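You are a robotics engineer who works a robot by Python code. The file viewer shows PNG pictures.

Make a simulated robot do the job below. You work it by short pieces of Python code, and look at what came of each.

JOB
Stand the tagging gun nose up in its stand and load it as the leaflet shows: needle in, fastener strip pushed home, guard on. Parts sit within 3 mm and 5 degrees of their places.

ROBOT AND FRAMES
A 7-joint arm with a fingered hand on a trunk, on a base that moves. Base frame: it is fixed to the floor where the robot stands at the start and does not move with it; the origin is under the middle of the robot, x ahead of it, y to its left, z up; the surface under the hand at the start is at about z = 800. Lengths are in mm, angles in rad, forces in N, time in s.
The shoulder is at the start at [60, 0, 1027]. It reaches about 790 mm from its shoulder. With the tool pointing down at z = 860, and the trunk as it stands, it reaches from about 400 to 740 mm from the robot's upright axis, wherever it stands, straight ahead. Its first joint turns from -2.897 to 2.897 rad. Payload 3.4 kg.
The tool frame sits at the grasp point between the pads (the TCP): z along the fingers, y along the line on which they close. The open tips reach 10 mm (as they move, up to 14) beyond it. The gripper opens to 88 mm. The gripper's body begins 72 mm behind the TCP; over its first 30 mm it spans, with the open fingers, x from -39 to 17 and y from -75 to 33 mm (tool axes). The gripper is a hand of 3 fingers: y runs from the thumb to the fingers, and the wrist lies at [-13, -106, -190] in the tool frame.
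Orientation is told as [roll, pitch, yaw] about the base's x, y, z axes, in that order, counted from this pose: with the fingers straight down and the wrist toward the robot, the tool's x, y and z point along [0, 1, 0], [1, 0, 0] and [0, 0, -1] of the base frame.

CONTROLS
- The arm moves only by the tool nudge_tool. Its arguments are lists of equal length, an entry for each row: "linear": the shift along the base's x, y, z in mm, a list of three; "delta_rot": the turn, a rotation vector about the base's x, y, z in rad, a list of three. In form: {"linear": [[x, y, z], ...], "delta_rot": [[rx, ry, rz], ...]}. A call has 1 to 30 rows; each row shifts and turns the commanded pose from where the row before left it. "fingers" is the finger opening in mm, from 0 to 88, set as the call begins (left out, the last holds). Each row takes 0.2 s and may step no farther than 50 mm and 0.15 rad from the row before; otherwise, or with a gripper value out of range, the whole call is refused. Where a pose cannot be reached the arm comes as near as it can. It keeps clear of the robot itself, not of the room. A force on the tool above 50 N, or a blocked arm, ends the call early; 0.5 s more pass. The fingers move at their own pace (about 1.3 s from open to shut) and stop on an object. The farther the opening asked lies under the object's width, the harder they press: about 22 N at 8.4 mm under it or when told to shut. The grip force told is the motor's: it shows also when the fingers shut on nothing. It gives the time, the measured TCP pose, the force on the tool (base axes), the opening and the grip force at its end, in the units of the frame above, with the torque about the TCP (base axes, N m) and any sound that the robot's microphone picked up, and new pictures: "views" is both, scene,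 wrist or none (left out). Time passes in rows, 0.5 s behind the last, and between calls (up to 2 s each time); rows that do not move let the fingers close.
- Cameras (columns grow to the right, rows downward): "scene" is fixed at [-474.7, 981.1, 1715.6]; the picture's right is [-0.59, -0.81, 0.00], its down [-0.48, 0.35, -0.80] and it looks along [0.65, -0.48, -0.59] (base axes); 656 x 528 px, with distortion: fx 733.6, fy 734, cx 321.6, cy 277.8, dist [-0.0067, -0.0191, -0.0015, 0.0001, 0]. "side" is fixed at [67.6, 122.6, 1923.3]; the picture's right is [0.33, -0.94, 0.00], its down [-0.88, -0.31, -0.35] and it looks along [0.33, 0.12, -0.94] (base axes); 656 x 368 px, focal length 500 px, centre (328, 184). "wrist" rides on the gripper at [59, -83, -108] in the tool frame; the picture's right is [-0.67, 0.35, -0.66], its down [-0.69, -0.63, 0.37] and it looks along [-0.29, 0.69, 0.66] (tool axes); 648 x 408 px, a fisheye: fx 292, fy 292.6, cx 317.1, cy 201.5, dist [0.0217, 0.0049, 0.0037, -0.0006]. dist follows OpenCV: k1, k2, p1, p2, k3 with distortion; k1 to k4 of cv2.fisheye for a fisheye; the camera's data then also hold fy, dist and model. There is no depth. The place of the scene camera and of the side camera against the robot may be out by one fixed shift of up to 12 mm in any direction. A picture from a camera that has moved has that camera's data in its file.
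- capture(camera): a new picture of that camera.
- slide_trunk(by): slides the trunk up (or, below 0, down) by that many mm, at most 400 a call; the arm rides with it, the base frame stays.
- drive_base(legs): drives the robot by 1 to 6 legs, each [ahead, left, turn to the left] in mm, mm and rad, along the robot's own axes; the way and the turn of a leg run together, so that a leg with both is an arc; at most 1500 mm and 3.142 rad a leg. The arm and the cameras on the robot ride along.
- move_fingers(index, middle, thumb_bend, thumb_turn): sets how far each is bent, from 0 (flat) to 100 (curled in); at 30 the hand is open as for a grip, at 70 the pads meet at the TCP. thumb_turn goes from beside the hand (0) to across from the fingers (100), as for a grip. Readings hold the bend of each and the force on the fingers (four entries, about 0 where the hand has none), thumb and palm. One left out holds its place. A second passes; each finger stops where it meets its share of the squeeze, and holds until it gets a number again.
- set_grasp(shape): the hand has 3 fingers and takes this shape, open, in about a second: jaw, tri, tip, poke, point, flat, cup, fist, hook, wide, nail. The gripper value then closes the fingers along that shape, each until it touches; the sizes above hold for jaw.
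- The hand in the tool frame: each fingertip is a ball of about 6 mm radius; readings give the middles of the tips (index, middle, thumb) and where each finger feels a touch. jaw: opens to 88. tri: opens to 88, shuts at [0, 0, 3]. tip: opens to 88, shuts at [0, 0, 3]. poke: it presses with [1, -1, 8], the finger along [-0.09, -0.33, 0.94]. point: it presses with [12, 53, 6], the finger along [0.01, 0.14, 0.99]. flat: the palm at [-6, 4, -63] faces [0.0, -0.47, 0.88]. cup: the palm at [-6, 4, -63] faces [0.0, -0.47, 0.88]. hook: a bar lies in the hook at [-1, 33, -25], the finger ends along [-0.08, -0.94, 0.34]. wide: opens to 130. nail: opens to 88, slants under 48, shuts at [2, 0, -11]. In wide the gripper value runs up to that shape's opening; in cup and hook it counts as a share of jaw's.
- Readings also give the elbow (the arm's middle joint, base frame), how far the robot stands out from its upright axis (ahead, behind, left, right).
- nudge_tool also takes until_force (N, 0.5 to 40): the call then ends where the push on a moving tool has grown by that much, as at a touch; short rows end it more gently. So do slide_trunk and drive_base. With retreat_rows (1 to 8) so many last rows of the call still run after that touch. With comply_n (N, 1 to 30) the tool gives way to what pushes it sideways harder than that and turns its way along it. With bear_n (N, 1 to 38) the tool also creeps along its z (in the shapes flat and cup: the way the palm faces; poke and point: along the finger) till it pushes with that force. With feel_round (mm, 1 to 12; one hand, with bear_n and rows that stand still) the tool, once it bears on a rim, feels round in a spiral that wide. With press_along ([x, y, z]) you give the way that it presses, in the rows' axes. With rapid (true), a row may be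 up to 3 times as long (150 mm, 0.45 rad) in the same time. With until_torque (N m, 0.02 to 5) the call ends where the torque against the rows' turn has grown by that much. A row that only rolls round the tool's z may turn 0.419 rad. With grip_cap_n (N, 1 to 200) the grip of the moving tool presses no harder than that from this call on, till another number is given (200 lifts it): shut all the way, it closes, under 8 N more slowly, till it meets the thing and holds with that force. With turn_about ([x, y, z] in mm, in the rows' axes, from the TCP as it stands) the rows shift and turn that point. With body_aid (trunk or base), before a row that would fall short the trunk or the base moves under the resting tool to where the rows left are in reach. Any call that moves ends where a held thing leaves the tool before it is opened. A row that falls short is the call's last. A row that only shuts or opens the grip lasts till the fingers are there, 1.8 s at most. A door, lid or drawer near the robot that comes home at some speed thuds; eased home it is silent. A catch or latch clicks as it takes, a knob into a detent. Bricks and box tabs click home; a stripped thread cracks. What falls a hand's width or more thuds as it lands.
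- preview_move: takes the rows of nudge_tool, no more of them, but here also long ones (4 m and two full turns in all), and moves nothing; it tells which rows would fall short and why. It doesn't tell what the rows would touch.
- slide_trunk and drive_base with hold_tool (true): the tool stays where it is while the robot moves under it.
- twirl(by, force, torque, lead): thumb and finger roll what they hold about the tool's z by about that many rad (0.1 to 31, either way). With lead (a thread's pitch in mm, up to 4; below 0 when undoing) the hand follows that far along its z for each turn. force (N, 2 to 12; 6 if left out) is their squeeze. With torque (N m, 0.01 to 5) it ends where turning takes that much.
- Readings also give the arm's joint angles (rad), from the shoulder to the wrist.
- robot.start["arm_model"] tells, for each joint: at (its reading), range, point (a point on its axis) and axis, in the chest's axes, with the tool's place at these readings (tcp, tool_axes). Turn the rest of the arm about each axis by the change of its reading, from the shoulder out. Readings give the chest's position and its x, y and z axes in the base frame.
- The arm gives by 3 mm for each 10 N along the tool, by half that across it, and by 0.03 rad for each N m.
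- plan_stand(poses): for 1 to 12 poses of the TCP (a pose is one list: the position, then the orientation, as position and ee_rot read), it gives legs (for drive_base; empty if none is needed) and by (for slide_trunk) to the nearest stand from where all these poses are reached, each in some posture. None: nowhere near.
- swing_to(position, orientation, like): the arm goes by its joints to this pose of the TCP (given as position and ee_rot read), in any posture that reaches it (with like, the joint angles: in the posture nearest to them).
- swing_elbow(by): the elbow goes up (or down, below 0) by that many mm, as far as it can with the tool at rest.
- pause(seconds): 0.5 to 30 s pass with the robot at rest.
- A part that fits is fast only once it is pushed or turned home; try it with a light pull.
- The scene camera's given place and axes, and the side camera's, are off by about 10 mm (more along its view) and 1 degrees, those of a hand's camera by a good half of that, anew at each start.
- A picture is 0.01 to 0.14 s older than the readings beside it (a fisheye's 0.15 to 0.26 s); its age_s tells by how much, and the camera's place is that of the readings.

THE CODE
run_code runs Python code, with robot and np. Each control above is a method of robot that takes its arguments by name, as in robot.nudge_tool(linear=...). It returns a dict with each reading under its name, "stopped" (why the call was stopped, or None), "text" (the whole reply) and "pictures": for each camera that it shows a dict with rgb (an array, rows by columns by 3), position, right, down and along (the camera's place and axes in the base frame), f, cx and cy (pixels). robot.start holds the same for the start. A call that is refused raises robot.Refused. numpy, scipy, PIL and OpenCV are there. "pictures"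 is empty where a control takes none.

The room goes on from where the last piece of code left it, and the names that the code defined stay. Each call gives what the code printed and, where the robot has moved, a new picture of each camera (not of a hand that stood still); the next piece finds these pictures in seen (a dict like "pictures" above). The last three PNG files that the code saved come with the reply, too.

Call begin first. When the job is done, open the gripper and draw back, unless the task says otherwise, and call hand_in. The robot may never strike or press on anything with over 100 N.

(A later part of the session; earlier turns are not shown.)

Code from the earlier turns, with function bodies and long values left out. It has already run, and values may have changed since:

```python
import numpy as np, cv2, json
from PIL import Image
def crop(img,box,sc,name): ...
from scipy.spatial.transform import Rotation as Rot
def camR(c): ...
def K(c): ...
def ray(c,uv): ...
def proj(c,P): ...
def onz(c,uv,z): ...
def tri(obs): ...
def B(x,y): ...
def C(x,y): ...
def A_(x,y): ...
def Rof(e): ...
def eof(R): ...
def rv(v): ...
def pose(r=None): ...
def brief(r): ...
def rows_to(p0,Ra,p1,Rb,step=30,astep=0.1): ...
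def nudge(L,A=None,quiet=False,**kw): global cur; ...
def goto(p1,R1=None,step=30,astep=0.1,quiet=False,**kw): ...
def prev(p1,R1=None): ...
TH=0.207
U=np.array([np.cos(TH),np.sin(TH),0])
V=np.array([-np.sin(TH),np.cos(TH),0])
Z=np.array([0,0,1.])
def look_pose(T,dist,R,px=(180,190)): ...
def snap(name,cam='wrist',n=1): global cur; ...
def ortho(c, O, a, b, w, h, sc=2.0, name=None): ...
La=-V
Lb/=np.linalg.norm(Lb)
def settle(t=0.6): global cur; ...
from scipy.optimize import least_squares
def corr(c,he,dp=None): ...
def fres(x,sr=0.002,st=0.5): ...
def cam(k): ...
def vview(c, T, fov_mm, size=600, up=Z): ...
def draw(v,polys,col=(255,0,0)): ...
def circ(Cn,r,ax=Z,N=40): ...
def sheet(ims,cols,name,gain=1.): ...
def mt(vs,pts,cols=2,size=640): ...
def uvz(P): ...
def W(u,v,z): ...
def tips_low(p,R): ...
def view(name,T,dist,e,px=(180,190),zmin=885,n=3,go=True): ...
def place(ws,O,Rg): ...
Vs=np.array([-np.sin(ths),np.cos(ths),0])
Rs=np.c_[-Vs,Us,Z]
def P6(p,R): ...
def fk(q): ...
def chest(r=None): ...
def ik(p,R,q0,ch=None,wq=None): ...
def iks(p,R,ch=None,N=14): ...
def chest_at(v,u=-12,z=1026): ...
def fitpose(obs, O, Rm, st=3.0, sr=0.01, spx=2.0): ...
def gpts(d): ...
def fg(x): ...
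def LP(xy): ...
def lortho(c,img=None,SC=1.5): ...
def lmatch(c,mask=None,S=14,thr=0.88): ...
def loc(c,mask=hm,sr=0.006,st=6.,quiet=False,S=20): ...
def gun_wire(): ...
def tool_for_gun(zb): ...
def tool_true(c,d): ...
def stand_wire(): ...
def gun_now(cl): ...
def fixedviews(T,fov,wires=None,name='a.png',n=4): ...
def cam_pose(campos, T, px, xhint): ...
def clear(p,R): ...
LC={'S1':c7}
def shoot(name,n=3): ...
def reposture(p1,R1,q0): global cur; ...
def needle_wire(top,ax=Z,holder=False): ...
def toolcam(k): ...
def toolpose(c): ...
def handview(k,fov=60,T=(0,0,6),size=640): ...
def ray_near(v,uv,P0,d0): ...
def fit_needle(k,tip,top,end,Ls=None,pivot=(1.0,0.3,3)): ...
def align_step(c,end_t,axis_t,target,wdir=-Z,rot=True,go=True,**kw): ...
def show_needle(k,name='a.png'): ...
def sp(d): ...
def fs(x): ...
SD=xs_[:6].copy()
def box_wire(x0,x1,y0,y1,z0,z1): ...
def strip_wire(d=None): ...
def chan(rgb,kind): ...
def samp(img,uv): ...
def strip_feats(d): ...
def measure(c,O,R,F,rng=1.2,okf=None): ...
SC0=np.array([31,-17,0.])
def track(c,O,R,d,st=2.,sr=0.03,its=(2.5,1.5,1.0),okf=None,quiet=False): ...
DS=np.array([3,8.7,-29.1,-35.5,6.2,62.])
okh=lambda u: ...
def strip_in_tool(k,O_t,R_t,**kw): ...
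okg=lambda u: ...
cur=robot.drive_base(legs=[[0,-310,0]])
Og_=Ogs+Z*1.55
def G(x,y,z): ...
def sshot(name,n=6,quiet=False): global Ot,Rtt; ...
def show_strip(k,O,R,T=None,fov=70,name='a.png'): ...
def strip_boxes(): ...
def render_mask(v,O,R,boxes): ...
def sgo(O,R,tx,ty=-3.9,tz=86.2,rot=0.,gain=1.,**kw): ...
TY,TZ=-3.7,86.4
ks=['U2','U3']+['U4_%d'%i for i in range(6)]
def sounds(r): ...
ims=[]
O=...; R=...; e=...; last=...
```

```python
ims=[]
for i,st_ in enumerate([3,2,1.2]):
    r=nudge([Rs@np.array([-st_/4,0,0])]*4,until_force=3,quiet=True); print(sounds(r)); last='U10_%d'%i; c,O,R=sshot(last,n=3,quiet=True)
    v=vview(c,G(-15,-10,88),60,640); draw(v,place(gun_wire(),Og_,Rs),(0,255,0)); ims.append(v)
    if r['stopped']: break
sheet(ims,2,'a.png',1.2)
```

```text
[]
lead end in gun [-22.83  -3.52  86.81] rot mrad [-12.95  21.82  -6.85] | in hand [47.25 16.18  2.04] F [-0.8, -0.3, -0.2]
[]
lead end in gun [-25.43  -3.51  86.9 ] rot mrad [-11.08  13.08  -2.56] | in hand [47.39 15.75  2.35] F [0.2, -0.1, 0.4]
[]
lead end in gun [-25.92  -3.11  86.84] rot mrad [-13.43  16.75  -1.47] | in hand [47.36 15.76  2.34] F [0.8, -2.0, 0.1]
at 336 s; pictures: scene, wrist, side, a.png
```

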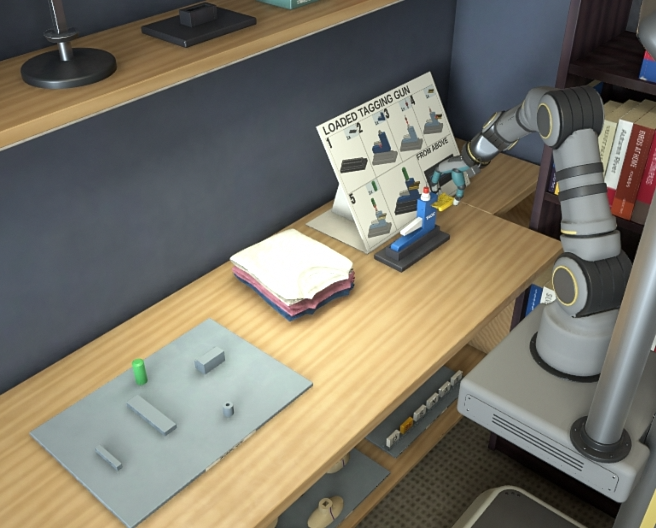

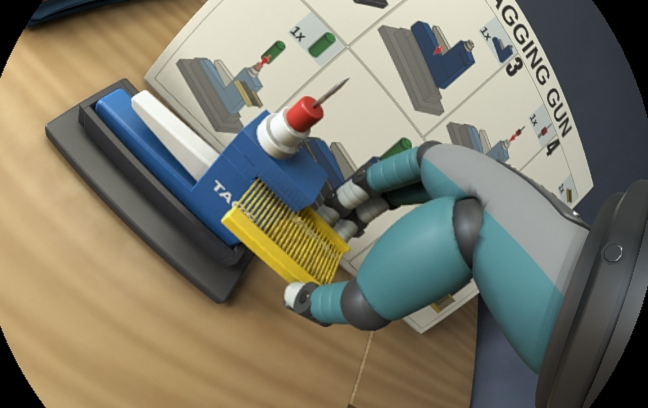

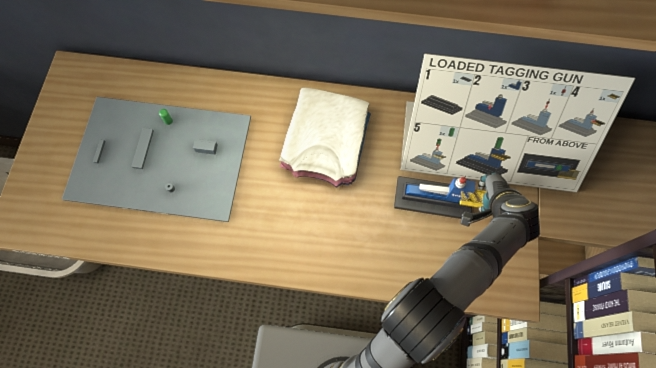

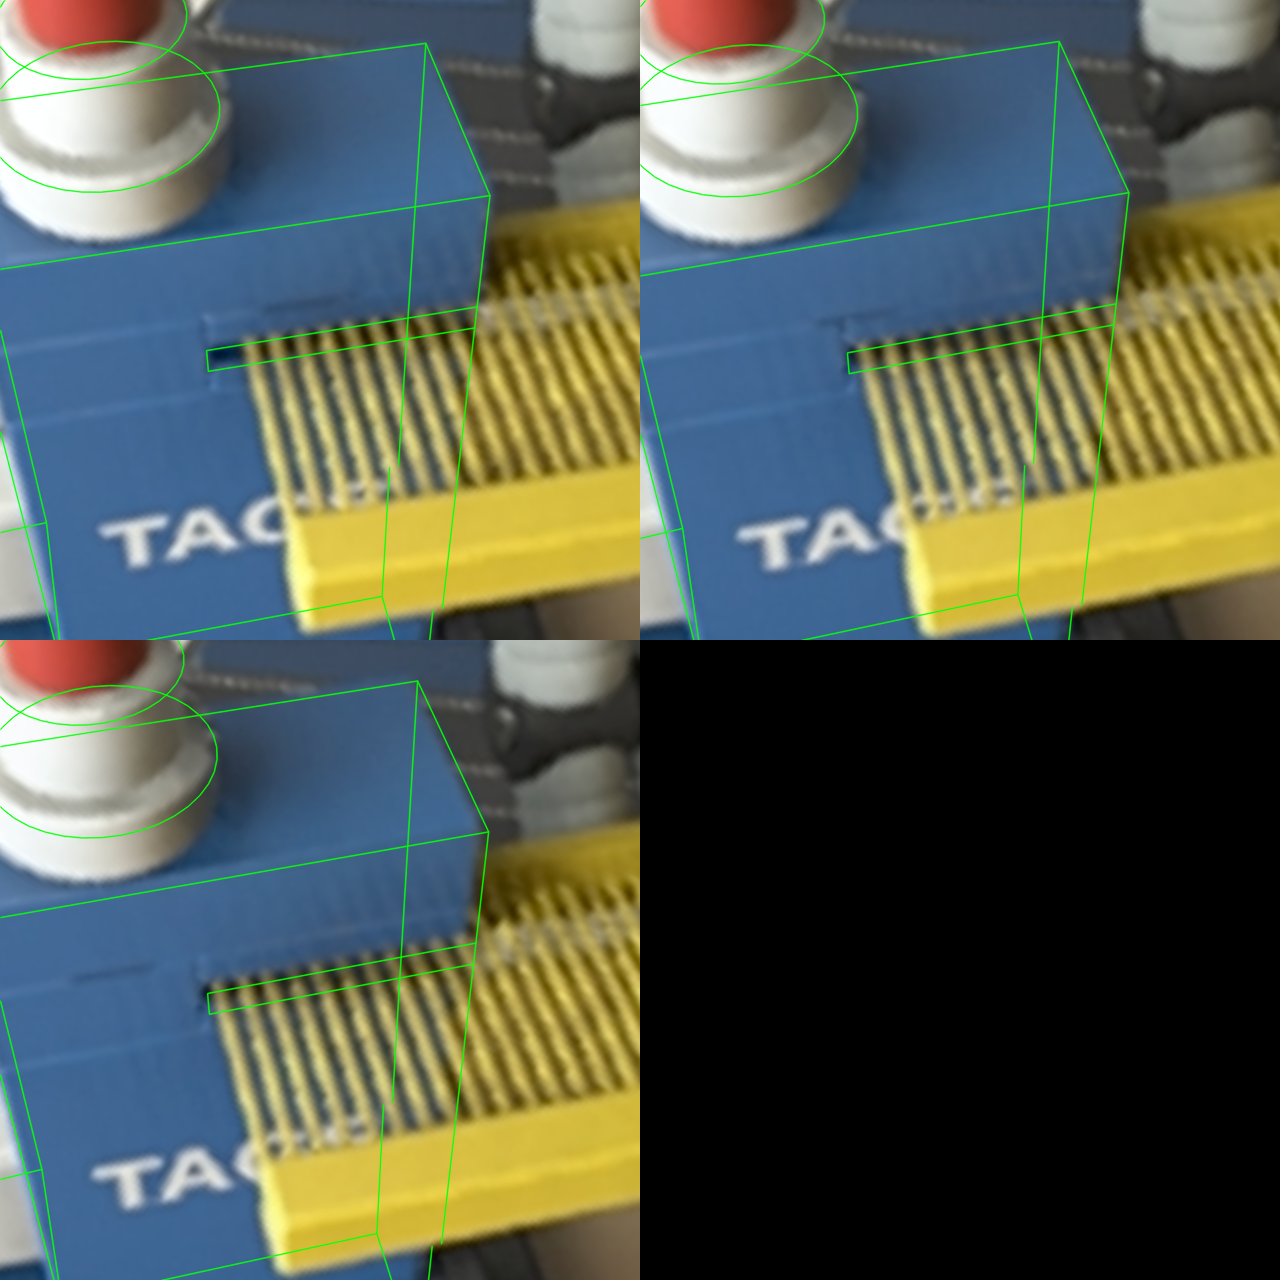

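```python
def meanF(k=6):
    r=nudge([[0,0,0]]*k,quiet=True); print('mean F in gun axes',Rs.T@np.array(r['mean force']),sounds(r))
meanF()
ims=[]
for i,st_ in enumerate([0.8,0.8]):
    r=nudge([Rs@np.array([-st_/4,0,0])]*4,until_force=3,quiet=True); print(sounds(r)); meanF(); last='U11_%d'%i; c,O,R=sshot(last,n=4,quiet=True)
    v=vview(c,G(-15,-10,88),60,640); draw(v,place(gun_wire(),Og_,Rs),(0,255,0)); ims.append(v)
    v=vview(c,G(-70,-10,30),200,640); draw(v,place(gun_wire(),Og_,Rs),(0,255,0)); draw(v,stand_wire(),(255,0,0)); ims.append(v)
    if r['stopped']: break
sheet(ims,2,'a.png',1.2)
```

```text
mean F in gun axes [ 1.12 -0.35  0.36] []
[]
mean F in gun axes [1.55 0.33 0.48] []
lead end in gun [-25.87  -3.74  86.39] rot mrad [-3.16  7.87 -5.71] | in hand [46.79 15.89  2.48] F [0.7, -1.2, -0.4]
[]
mean F in gun axes [3.36 0.17 0.92] []
lead end in gun [-26.4   -3.98  87.35] rot mrad [  4.68   4.99 -14.9 ] | in hand [46.37 16.27  2.38] F [0.7, -4.5, 1.8]
at 343 s; pictures: scene, wrist, side, a.png
```

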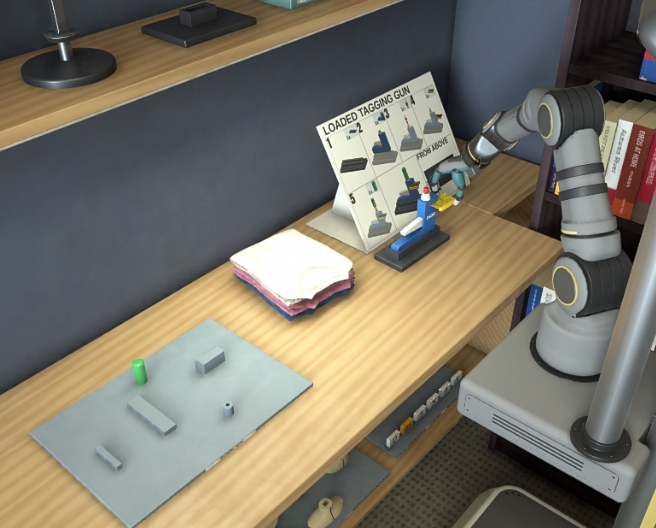

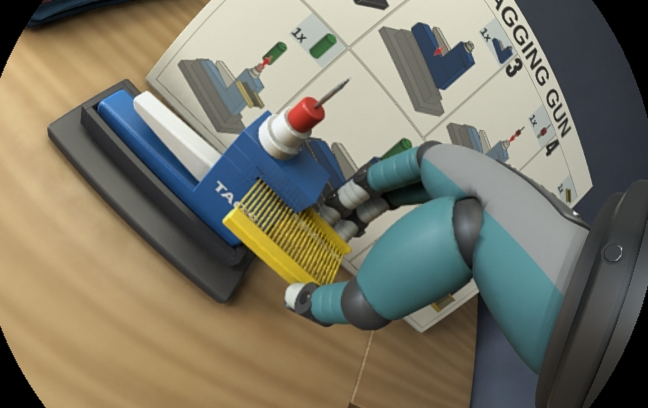

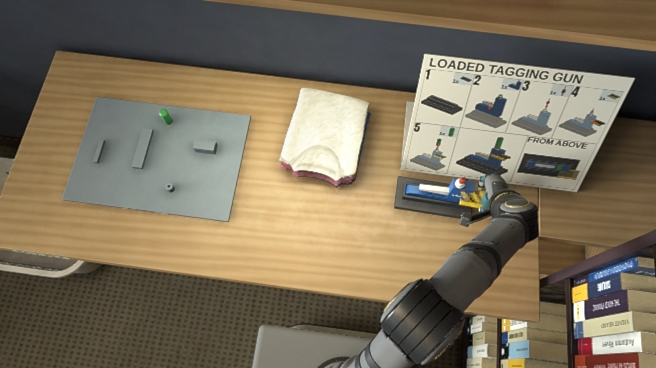

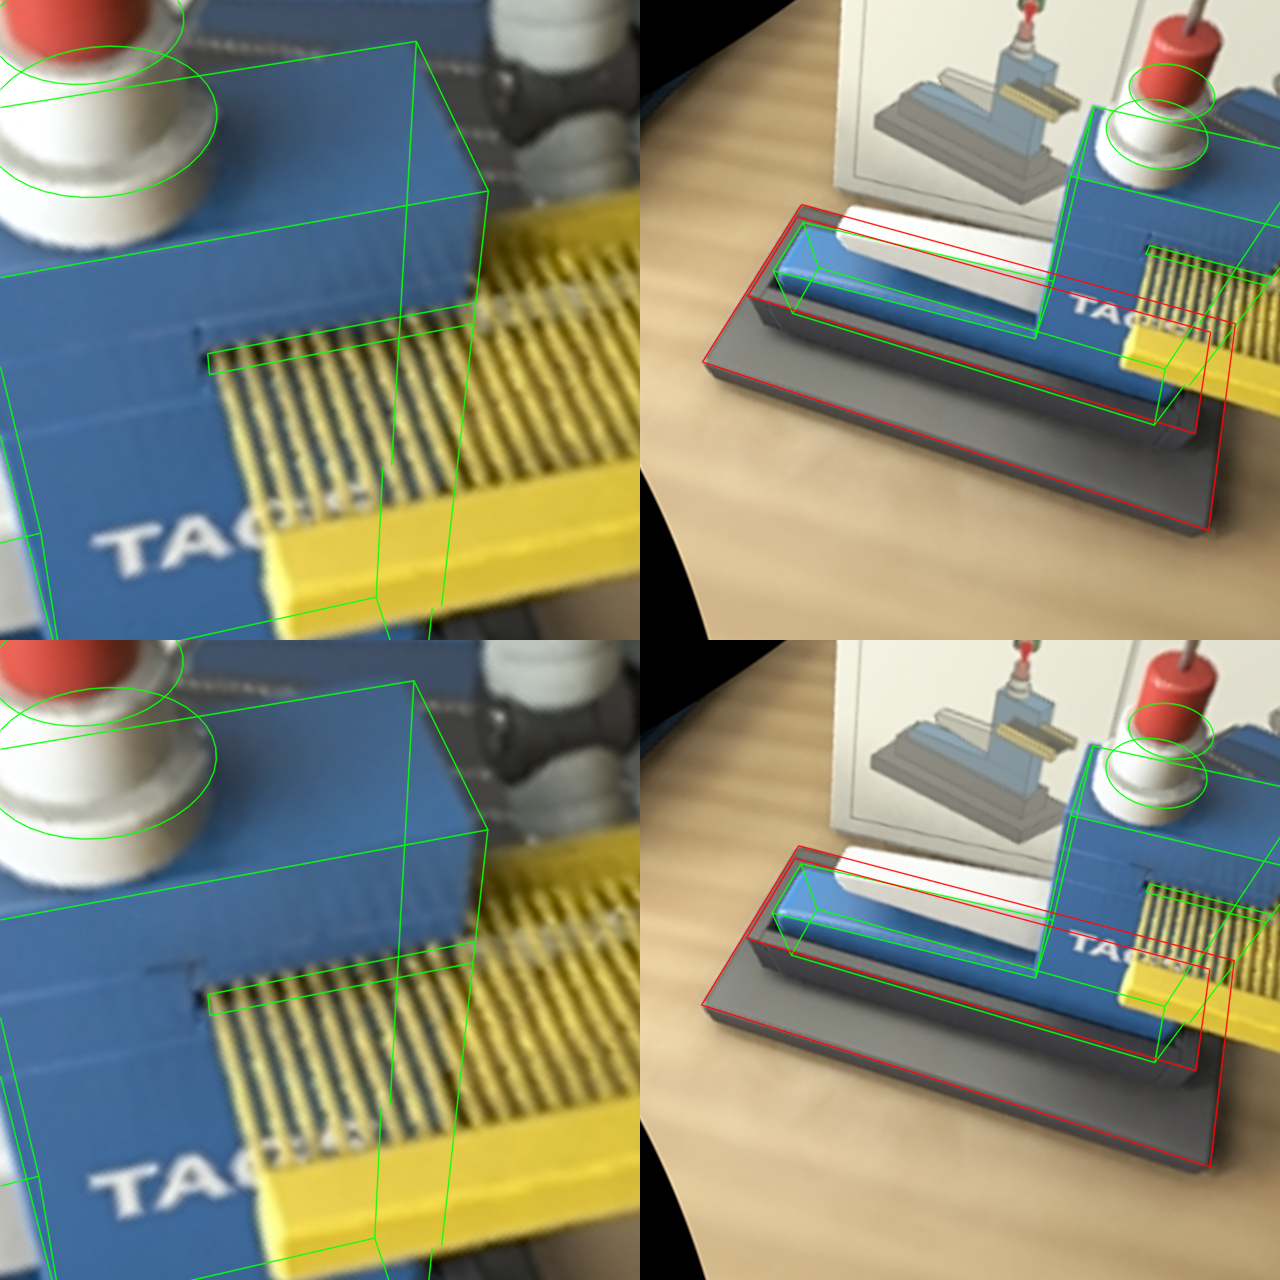

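```python
nudge([Rs@np.array([0.4,0,-0.1])]*3,quiet=True); meanF(); c,O,R=sshot('U12',n=3,quiet=True)
nudge([[0,0,0]]*4,fingers=15,grip_cap_n=3,quiet=True); print(cur['finger forces']); c,O,R=sshot('U13',n=3,quiet=True)
r=nudge([[0,0,0]]*6,fingers=56); print(sounds(r),r['finger forces']); c,O,R=sshot('U14',n=5)
last='U14'; show_strip(last,O,R,G(0,-15,88),90)
```

```text
mean F in gun axes [ 2.57 -0.02  0.79] []
lead end in gun [-26.16  -3.54  86.95] rot mrad [-3.91 13.88 -9.41] | in hand [46.58 15.83  2.08] F [0.0, -2.5, 0.0]
[1.6, 1.5, 0.0, 0.0, 3.3, 0.0]
lead end in gun [-26.08  -3.28  86.85] rot mrad [  5.24  16.36 -17.4 ] | in hand [46.09 16.08  2.09] F [0.0, -2.4, 0.0]
t 350.2 p [510.5, -77.0, 901.3] e [-0.002, 0.008, 0.176] F [0.1, 0.3, 0.6] M [-0.01, 0.04, -0.01] w 58.1 g 0.1 stop None
[] [0.0, 0.0, 0.0, 0.0, 0.0, 0.0]
loc n 45 med px 0.02 rot mrad [ 0.98 -0.9   1.72] shift [-1.16  1.35  0.66] sd [0.07 0.19 0.22]
track n 55 med px 0.07 shift [-0.64 -0.67  0.37] rot [-10.26  35.83  11.76] sd [0.1  0.17 0.27] [17.3  10.25  5.37]
lead end in gun [-25.7   -3.55  87.64] rot mrad [ 14.64  52.06 -28.76] | in hand [45.19 15.75  1.18] F [0.0, -0.6, 0.5]
at 351 s; pictures: scene, wrist, side, a.png
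```

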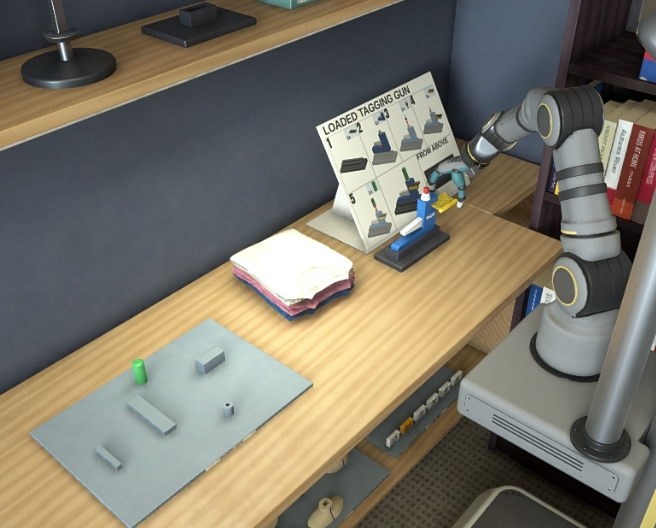

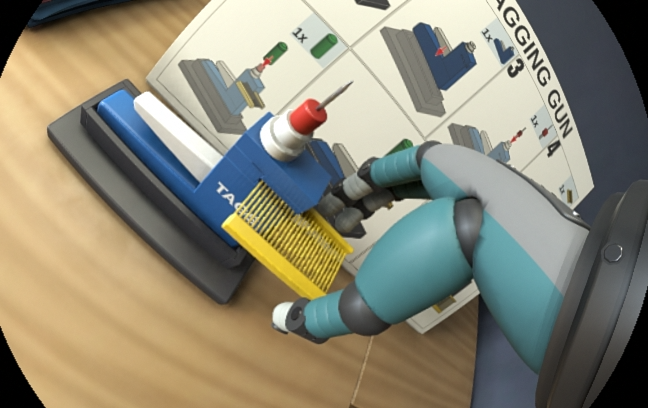

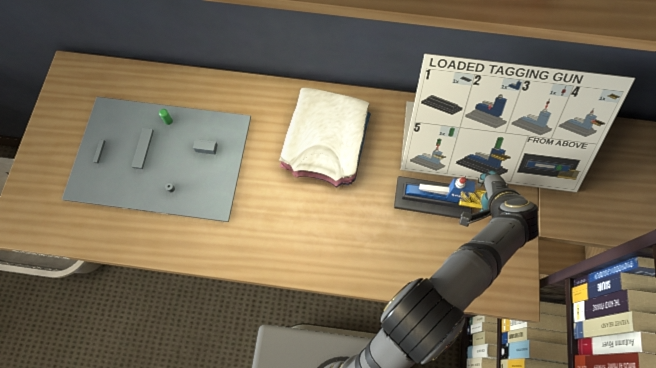

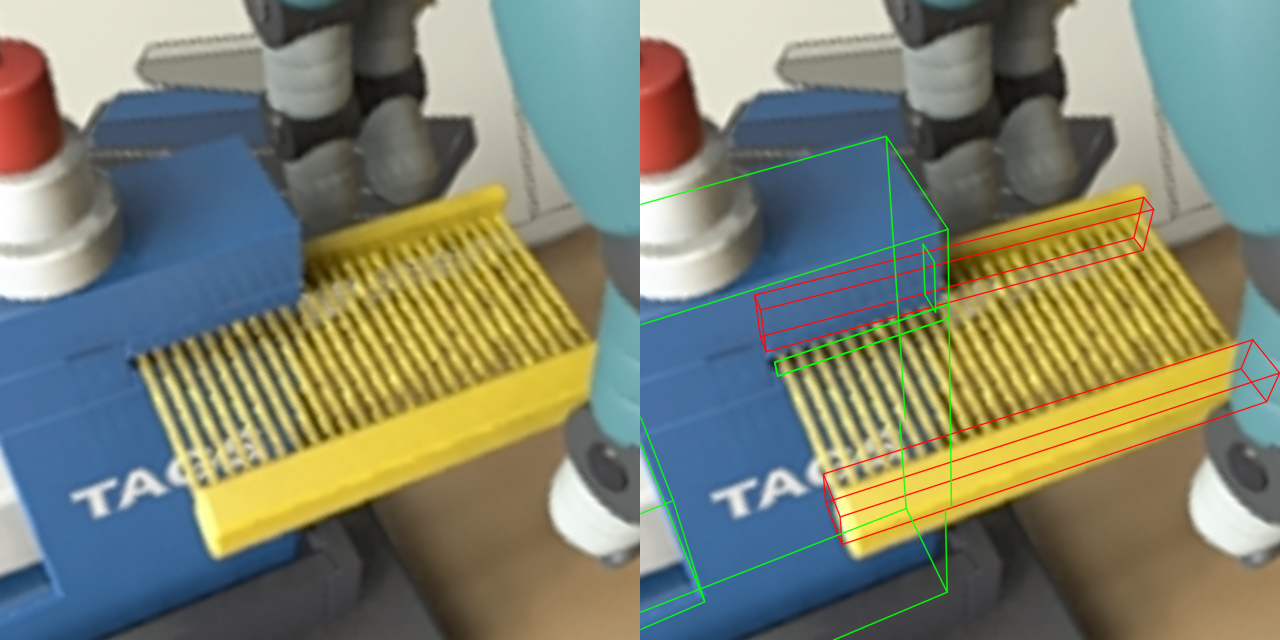

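```python
nudge([Rs@np.array([0.5,0,4])]*6,until_force=3,quiet=True); shoot('V1',n=5)
nudge([Rs@np.array([1,-2,8])]*8,until_force=3,quiet=True); shoot('V2',n=5)
Tst=G(5,-20,86)
VP3=[]
for cp_,px,xh in [(W(412,-222,1015),(150,130),V-U*1.7),(W(370,-150,960),(170,150),Z+V*0.6),(W(400,-60,1000),(170,170),U*.6+Z*.8+V*.4)]:
    p1,R1=cam_pose(cp_,Tst,px,xh); q,e,el=ik(p1,R1,np.array(cur['joint angles'])); print(uvz(p1),eof(R1),clear(p1,R1),q,round(e,1),uvz(el)); VP3.append((p1,R1))
sheet([vview(LC[k],Tst,100,640) for k in ['V1','V2']],2,'a.png',1.2)
```

```text
loc n 41 med px 0.02 rot mrad [-0.85  0.51  1.91] shift [ 0.18  0.11 -0.69] sd [0.09 0.29 0.27]
loc n 55 med px 0.03 rot mrad [ 0.96 -0.9   1.63] shift [-1.86 -0.51 -0.54] sd [0.15 0.33 0.25]
[ 544.54 -228.04  948.51] [-0.41 -0.11  0.98] gun 76 leaflet 46 zmin 935 wrist [ 411.07 -268.79 1115.93] [ 1.14  0.77  0.61  1.28  0.45  0.8  -1.9 ] 0.0 [ 153.54 -109.33 1193.21]
[ 440.12 -217.34  847.87] [ 0.67 -0.1  -0.78] gun 80 leaflet 91 zmin 836 wrist [ 267.41 -189.19  977.81] [ 0.55  0.54 -0.34  2.14  2.27  0.69 -1.7 ] 0.0 [ 182.29  -28.98 1232.29]
[ 393.52 -162.04  892.44] [ 0.48 -0.16 -1.41] gun 94 leaflet 173 zmin 876 wrist [ 299.9   -27.28 1035.89] [ 0.25  0.14 -0.11  2.43  1.31 -0.61 -0.1 ] 0.0 [ 116.69   43.66 1278.67]
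at 357 s; pictures: scene, wrist, side, a.png
```

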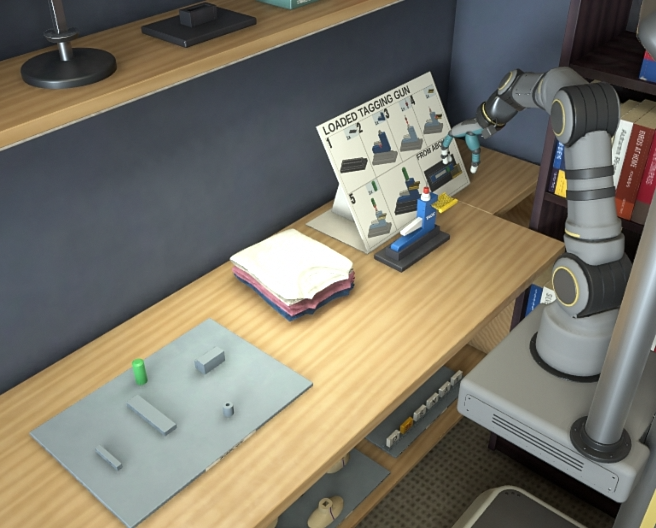

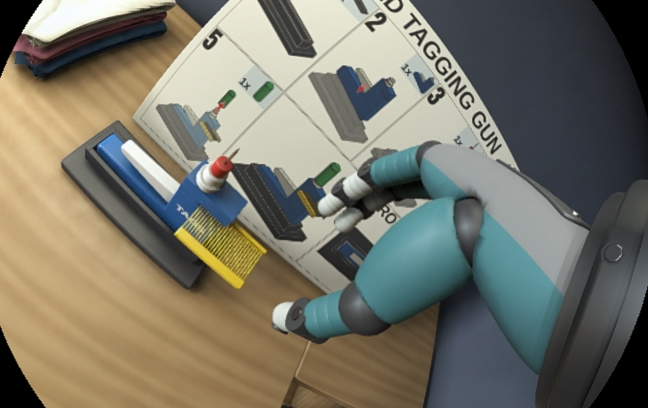

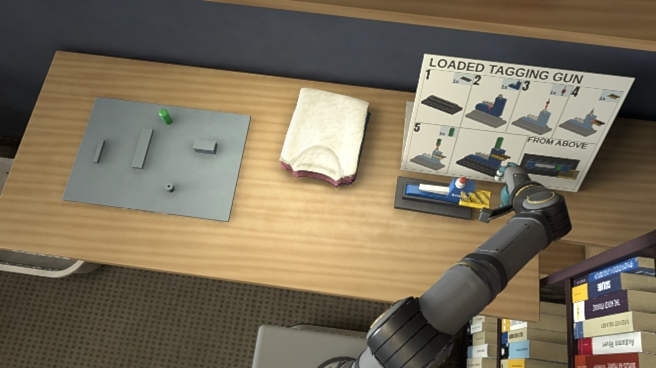

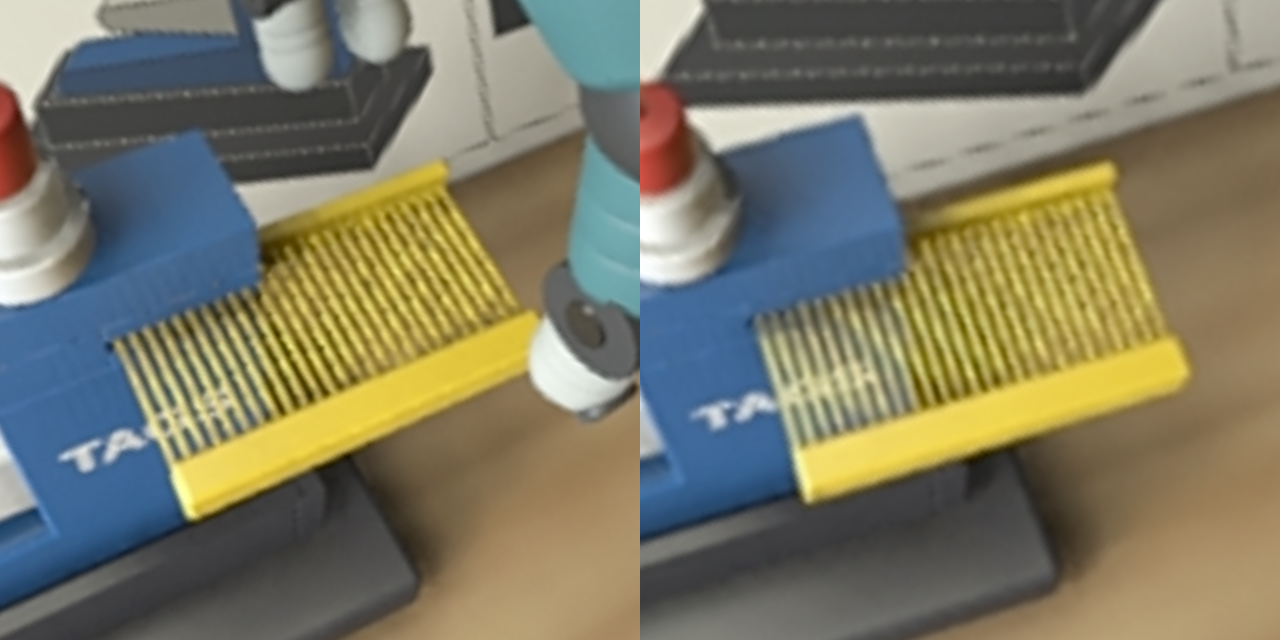

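```python
p,R=pose(); p1,R1=VP3[0]; p1=p1+Z*15
goto(p+Z*25,quiet=True); goto(p1+Z*40,R1,step=12,astep=0.06,quiet=True); goto(p1,R1,step=10,until_force=3); shoot('V3',n=5)
goto(p1+Z*60,R1,step=12,quiet=True); goto(W(420,-150,1020),Rof([0,0,TH-0.3]),step=15,astep=0.07,quiet=True)
p1,R1=VP3[2]; prev(p1+Z*20,R1); goto(p1+Z*20,R1,step=12,astep=0.07,until_force=3); shoot('V4',n=5); print(cur['joint angles'])
VV=[vview(LC[k],Tst,100,640) for k in ['V1','V2','V3','V4']]; sheet(VV,2,'a.png',1.2)
```

```text
t 363.9 p [582.5, -110.8, 964.3] e [-0.406, -0.097, 0.974] F [-0.1, -0.7, 0.6] M [-0.02, -0.01, -0.01] w 58.1 g 0.0 stop None
loc n 47 med px 0.07 rot mrad [1.48 0.38 1.16] shift [-1.38  0.65 -1.42] sd [0.09 0.15 0.19]
every row is in reach
fingertips at the last pose, as now bent (base frame): [[433.0, -110.0, 916.0], [420.0, -113.0, 911.0], [415.0, -44.0, 903.0]]
t 374.7 p [418.3, -78.2, 912.9] e [0.481, -0.16, -1.403] F [0.3, -0.4, -0.6] M [-0.05, 0.02, 0.0] w 58.1 g 0.0 stop None
loc n 41 med px 0.05 rot mrad [0.11 1.91 0.49] shift [-1.17 -0.53  0.39] sd [0.28 0.19 0.34]
[1.3, 0.112, 0.944, 2.424, -1.761, 0.672, 2.88]
at 375 s; pictures: scene, wrist, side, a.png
```

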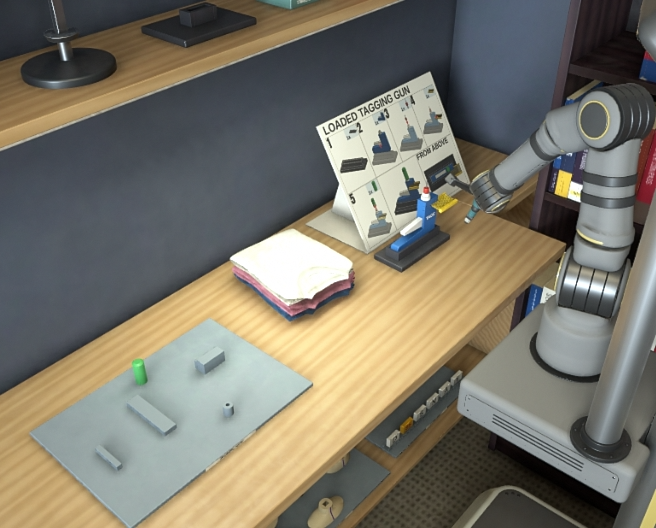

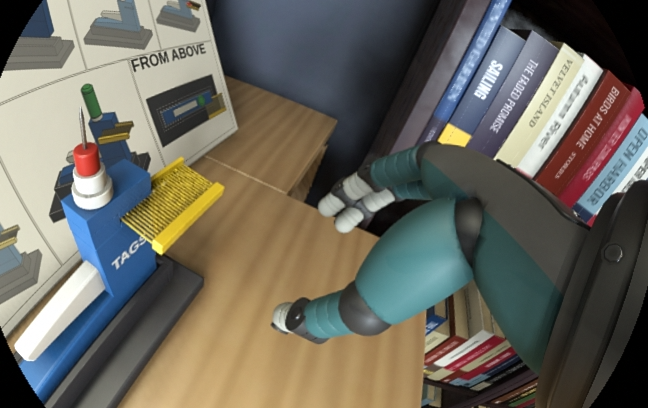

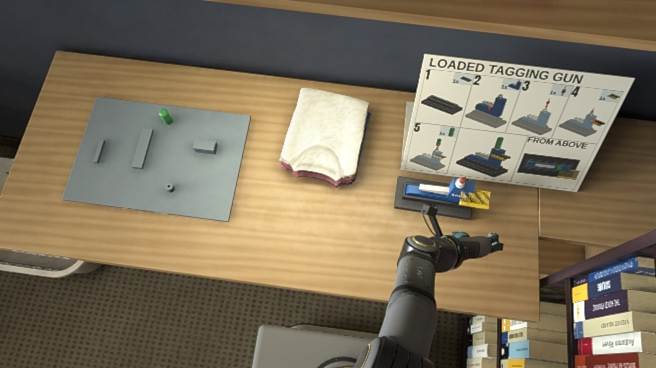

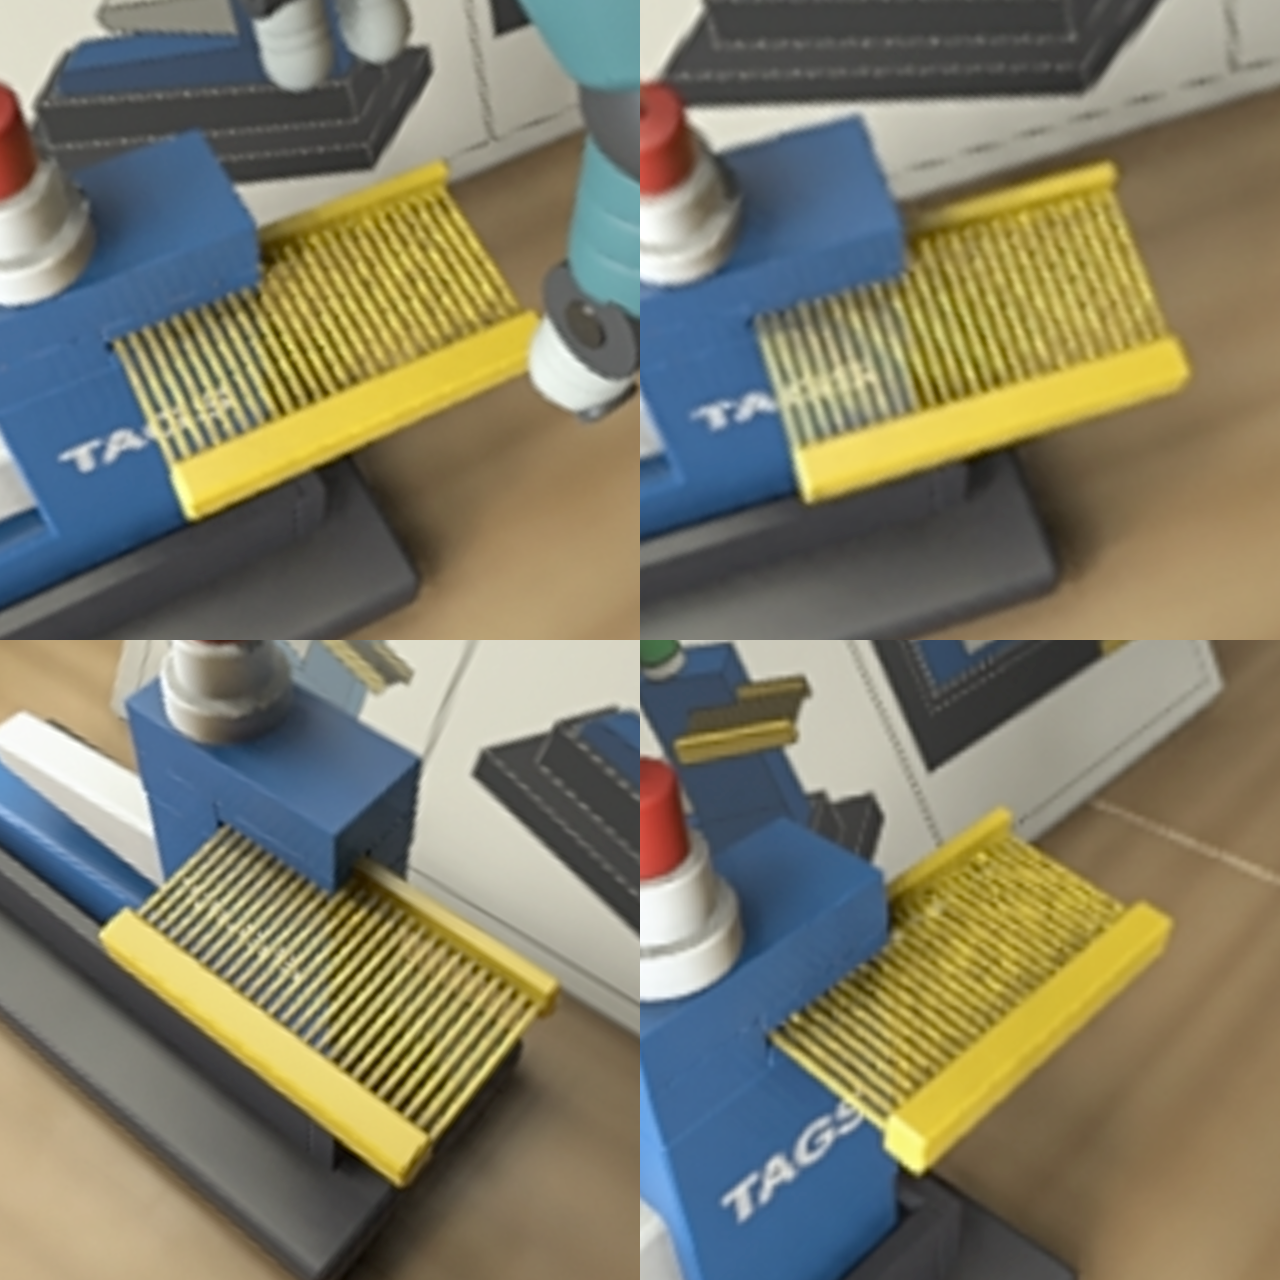

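```python
P_=sp(SD)
pk={0:dict(TtBr=(443,160),KtBl=(173,462),KtFl=(191,501),KbFl=(192,519),KtBr=(532,311)),1:dict(TtBr=(1111,162),KtBl=(797,446),KtFl=(807,489),KtBr=(1174,337),KtFr=(1190,373)),2:dict(TtBr=(557,984),KtBl=(130,907),KtFl=(101,931),KtBr=(432,1142),KtFr=(403,1174),KbFr=(402,1188)),3:dict(TtBr=(1000,807),TtFr=(1011,813),KtBl=(885,1128),KtFl=(917,1149),KbFl=(919,1174),KbBl=(889,1153),KtBr=(1144,901),KtFr=(1173,920))}
ob=[(VV[i],P_[k],np.array(uv)%640) for i,d_ in pk.items() for k,uv in d_.items()]
Of,Rf=fitpose(ob,G(-26,-3.7,86.4),Rs,st=10,sr=0.5)
print('strip lead',Rs.T@(Of-Og_),'rot deg',np.degrees(Rot.from_matrix(Rs.T@Rf).as_rotvec()),'centre offset',Rs.T@(Of+Rf@SC0-G(-26+31,-3.9-17,86.2)))
ob=[(VV[0],(0,11,102),(203,131)),(VV[0],(0,-11,102),(256,222)),(VV[1],(0,11,102),(862-640,116)),(VV[1],(0,-11,102),(902-640,230)),(VV[2],(0,11,102),(421,758-640)),(VV[2],(0,-11,102),(335,829-640)),(VV[2],(-45.7,-11,102),(127,701-640)),(VV[3],(0,11,102),(787-640,816-640)),(VV[3],(0,-11,102),(884-640,872-640))]
Ogf,Rgf=fitpose(ob,Og_,Rs,st=1,sr=0.02); print('gun top moved',Rs.T@(Ogf+Rgf@np.array([-23,0,102])-G(-23,0,102)))
vs=[draw(draw(dict(v,rgb=v['rgb'].copy()),place(strip_wire(),Of,Rf)),place(gun_wire(),Ogf,Rgf),(0,255,0)) for v in VV]; sheet(vs,2,'a.png',1.2)
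```

```text
shift uvz [ 0.62 -0.53 -1.33] rot [ -10.79 -118.21   -3.32] res [-2.1  0.9 -5.   5.4 -5.7  5.5 -3.6  0.9  2.9 -3.   0.3  0.7 -4.5  4.4 -2.8  1.   4.6 -3.1  3.6 -2.2  2.8  1.5 -1.8  4.1 -1.1  6.8  1.1  0.6  1.6  3.3  3.
  2.4  0.6  0.9  2.8  3.  -1.1 -7.   1.6 -0.5 -3.1 -0.  -6.7 -6.2 -3.  -1.3 -0.3 -0.9]
strip lead [-25.49  -3.06  85.07] rot deg [ 6.79 -0.42 -0.19] centre offset [ 0.46  0.84 -2.92]
shift uvz [-0.95 -0.22  0.14] rot [ -9.43  13.93 -20.17] res [-3.6 -2.5 -1.4  2.2  0.5 -3.7 -0.3 -3.7  1.9  2.  -4.   8.1 -1.6 -0.6 -1.8 -0.4  1.  -1. ]
gun top moved [-0.74  0.92 -0.1 ]
at 375 s; pictures: a.png
```

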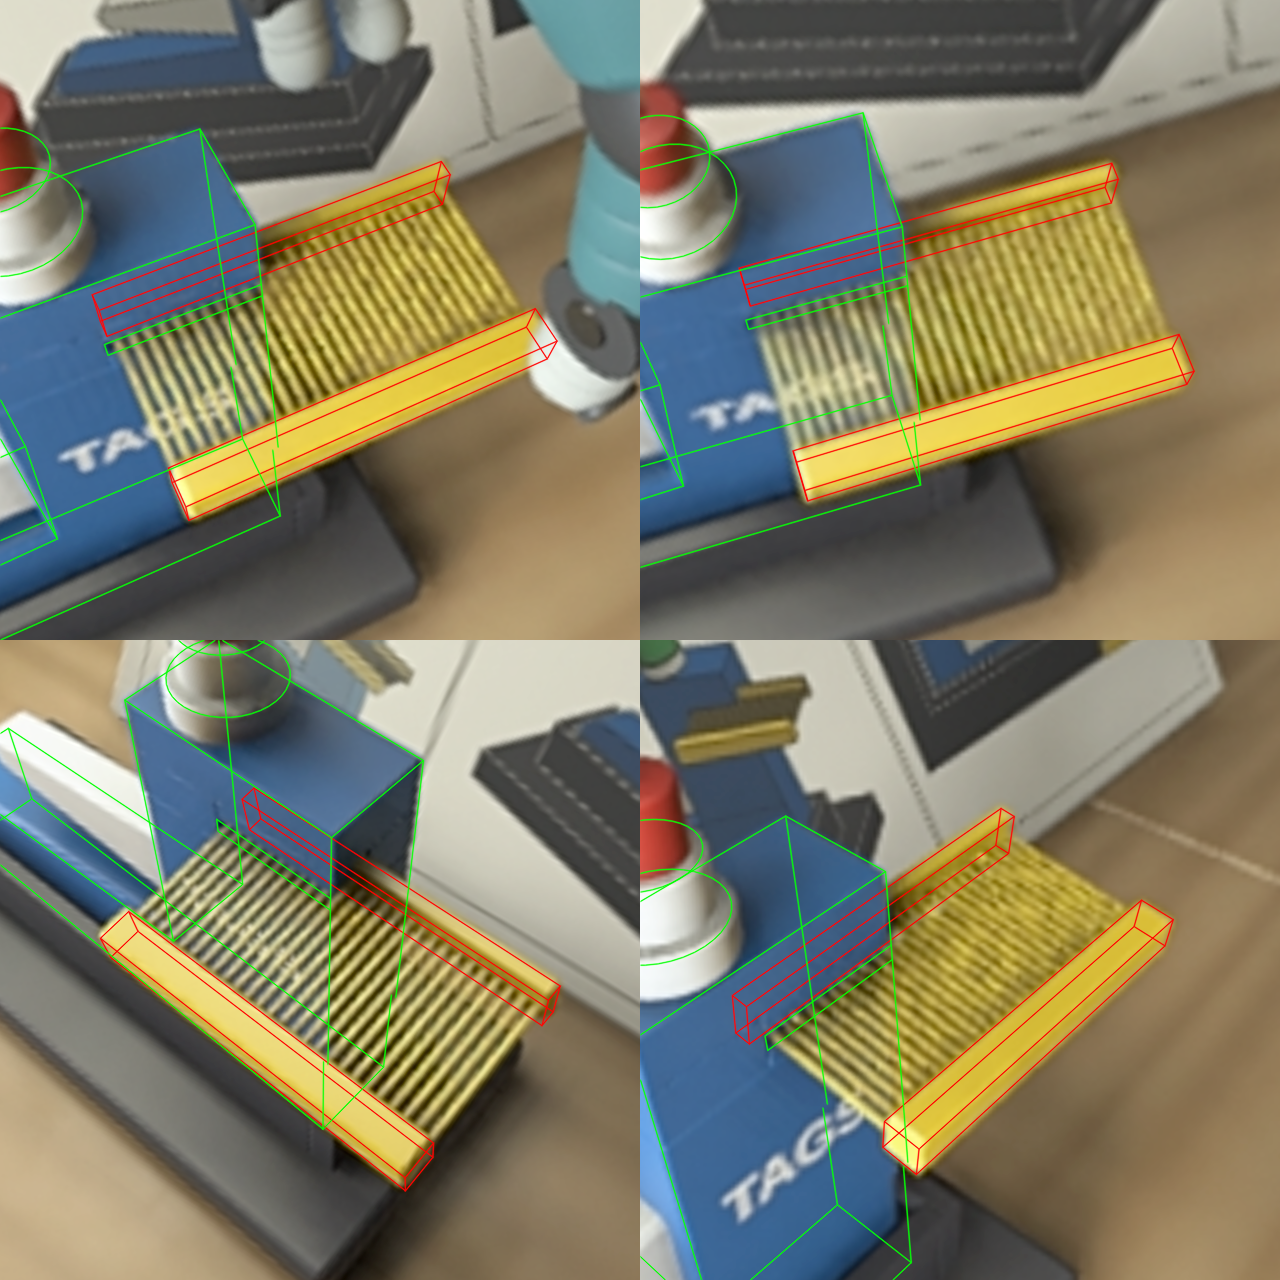

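```python
def multi_track(keys,O,R,its=(1.5,1.2,1.0)):
    F=[f for f in strip_feats(DS) if not (f[0][1]>-2 and f[0][0]<33) and not (f[4]=='ridge' and f[0][1]>-10 and f[0][0]<27)]; Pm=np.array([f[0] for f in F],float)-SC0
    for rng in its:
        ms_=[measure(LC[k],O,R,F,rng,okh if k!='V1' else (lambda u:u[0]<270)) for k in keys]; C0=O+R@SC0
        def f(x):
            dv=x[6:].reshape(-1,3)
            return np.r_[np.concatenate([((proj(LC[k],C0+x[:3]+dv[i]+Pm[j]@(rv(x[3:6])@R).T)-uv)*nn).sum(1)/0.15 for i,(k,(j,uv,nn)) in enumerate(zip(keys,ms_))]),dv.ravel()/0.2]
        so=least_squares(f,np.zeros(6+3*len(keys)),loss='cauchy',x_scale='jac'); R=rv(so.x[3:6])@R; O=C0+so.x[:3]-R@SC0
    print(keys,[len(m[0]) for m in ms_],'med',np.median(np.abs(so.fun))*.15,'lead',Rs.T@(O-Og_),'rot deg',np.degrees(Rot.from_matrix(Rs.T@R).as_rotvec()),'centre off',Rs.T@(O+R@SC0-G(5,-20.7,86.4)))
    return O,R
Om,Rm_=multi_track(['V1','V2','V3','V4'],Of,Rf)
for k in ['V1','V2','V3','V4']: multi_track([k],Om,Rm_)
# leaflet close-ups of the slot and the finished gun
ims=[]
for k,xy,wh in [('S5',(170,195),(90,90)),('P8',(170,195),(90,90))]:
    c=LC[k]; ims.append(ortho(c,LP(xy)[0],La,Lb,wh[0],wh[1],7))
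Image.fromarray(np.hstack(ims)).save('a.png')
```

```text
['V1', 'V2', 'V3', 'V4'] [80, 124, 120, 142] med 0.09451541292362643 lead [-25.88  -3.53  87.39] rot deg [8.36 0.54 0.27] centre off [ 0.19  0.52 -1.76]
['V1'] [80] med 0.06900721593627908 lead [-25.56  -3.08  86.03] rot deg [ 7.32 -0.53 -0.2 ] centre off [ 0.39  0.63 -2.25]
['V2'] [123] med 0.07433765059543787 lead [-25.85  -3.29  87.41] rot deg [9.9  0.42 0.07] centre off [ 0.16  0.72 -2.14]
['V3'] [139] med 0.11427980308716866 lead [-25.88  -2.95  87.1 ] rot deg [7.27 1.05 0.19] centre off [ 0.15  1.02 -2.01]
['V4'] [142] med 0.09031278563703786 lead [-25.36  -2.97  86.1 ] rot deg [ 8.23 -0.05  0.04] centre off [ 0.66  0.92 -2.7 ]
at 375 s; pictures: a.png
```

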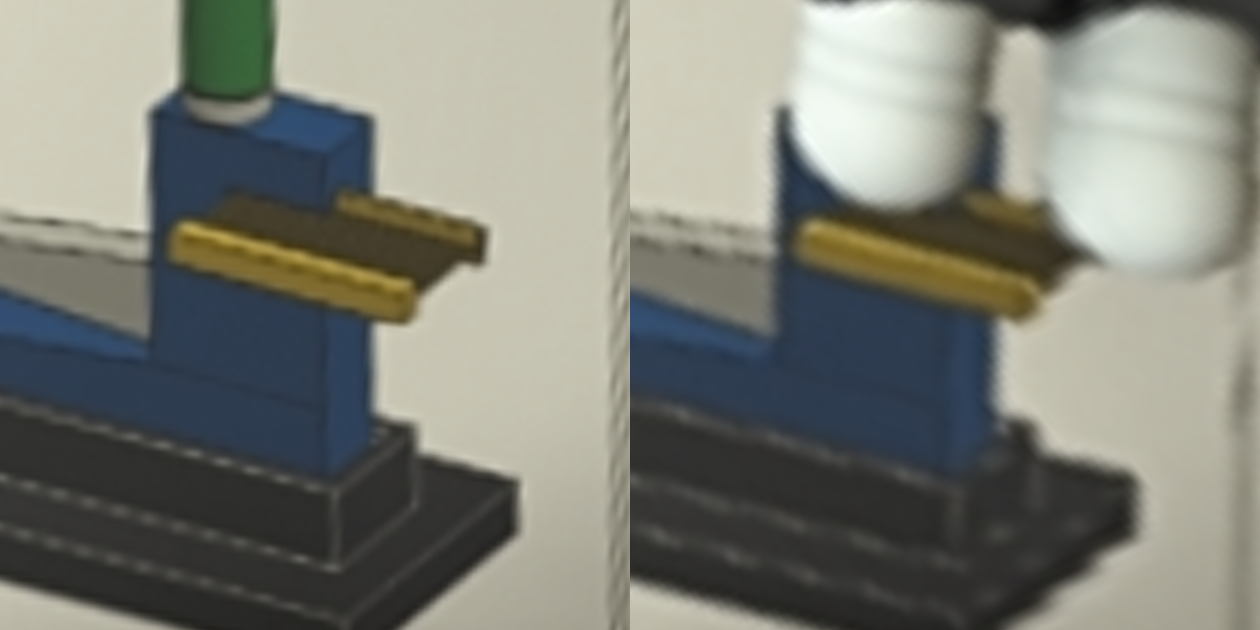

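```python
p,R=pose(); goto(p+Z*90-U*10,step=15,quiet=True); goto(W(420,-100,1030),Rof([0,0,TH-0.2]),step=15,astep=0.07,quiet=True); print(cur['joint angles'])
Rsag=rv(Rs@np.radians([7.5,0,0]))@Rs; Osag=G(-25.7,-3.1,86.4)
Rre=Rsag@np.diag([-1,1,-1.]); gs2=np.array([47.3,-16.2,2.7]); pre_=Osag+Rsag@gs2
print(uvz(pre_),eof(Rre)); prev(pre_+Z*110,Rre)
goto(pre_+Z*110-Vs*5,Rre,step=15,astep=0.07,quiet=True); print(cur['joint angles'],uvz(np.array(cur['elbow'])))
goto(pre_-Rre[:,2]*22,Rre,step=10,until_force=2.5); c=shoot('W1'); pt,Rt=toolpose(c); print('tool in strip',Rsag.T@(pt-Osag),Rot.from_matrix(Rt@Rre.T).as_rotvec()*1e3,cur['joint angles'])
```

```text
[-0.03, -0.152, -0.538, 2.028, 0.185, 0.63, -0.429]
[ 483.29 -182.7   899.51] [ 0.   -0.13  0.18]
every row is in reach
fingertips at the last pose, as now bent (base frame): [[543.0, -66.0, 1009.0], [545.0, -80.0, 1010.0], [477.0, -85.0, 1001.0]]
[0.188, 0.316, -0.63, 1.689, 1.0, 0.796, -1.29] [ 153.56   24.26 1267.  ]
t 387.9 p [507.2, -80.7, 923.4] e [-0.001, -0.129, 0.176] F [-0.3, 0.6, 0.0] M [-0.02, 0.0, -0.02] w 58.1 g 0.0 stop None
loc n 43 med px 0.02 rot mrad [-0.1  -0.82  2.67] shift [-0.24 -0.47  0.19] sd [0.08 0.31 0.27]
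tool in strip [ 47.35 -17.14  25.85] [-0.43  0.38  0.53] [0.281, 0.412, -0.511, 1.845, 1.281, 0.661, -1.62]
at 388 s; pictures: scene, wrist, side
```

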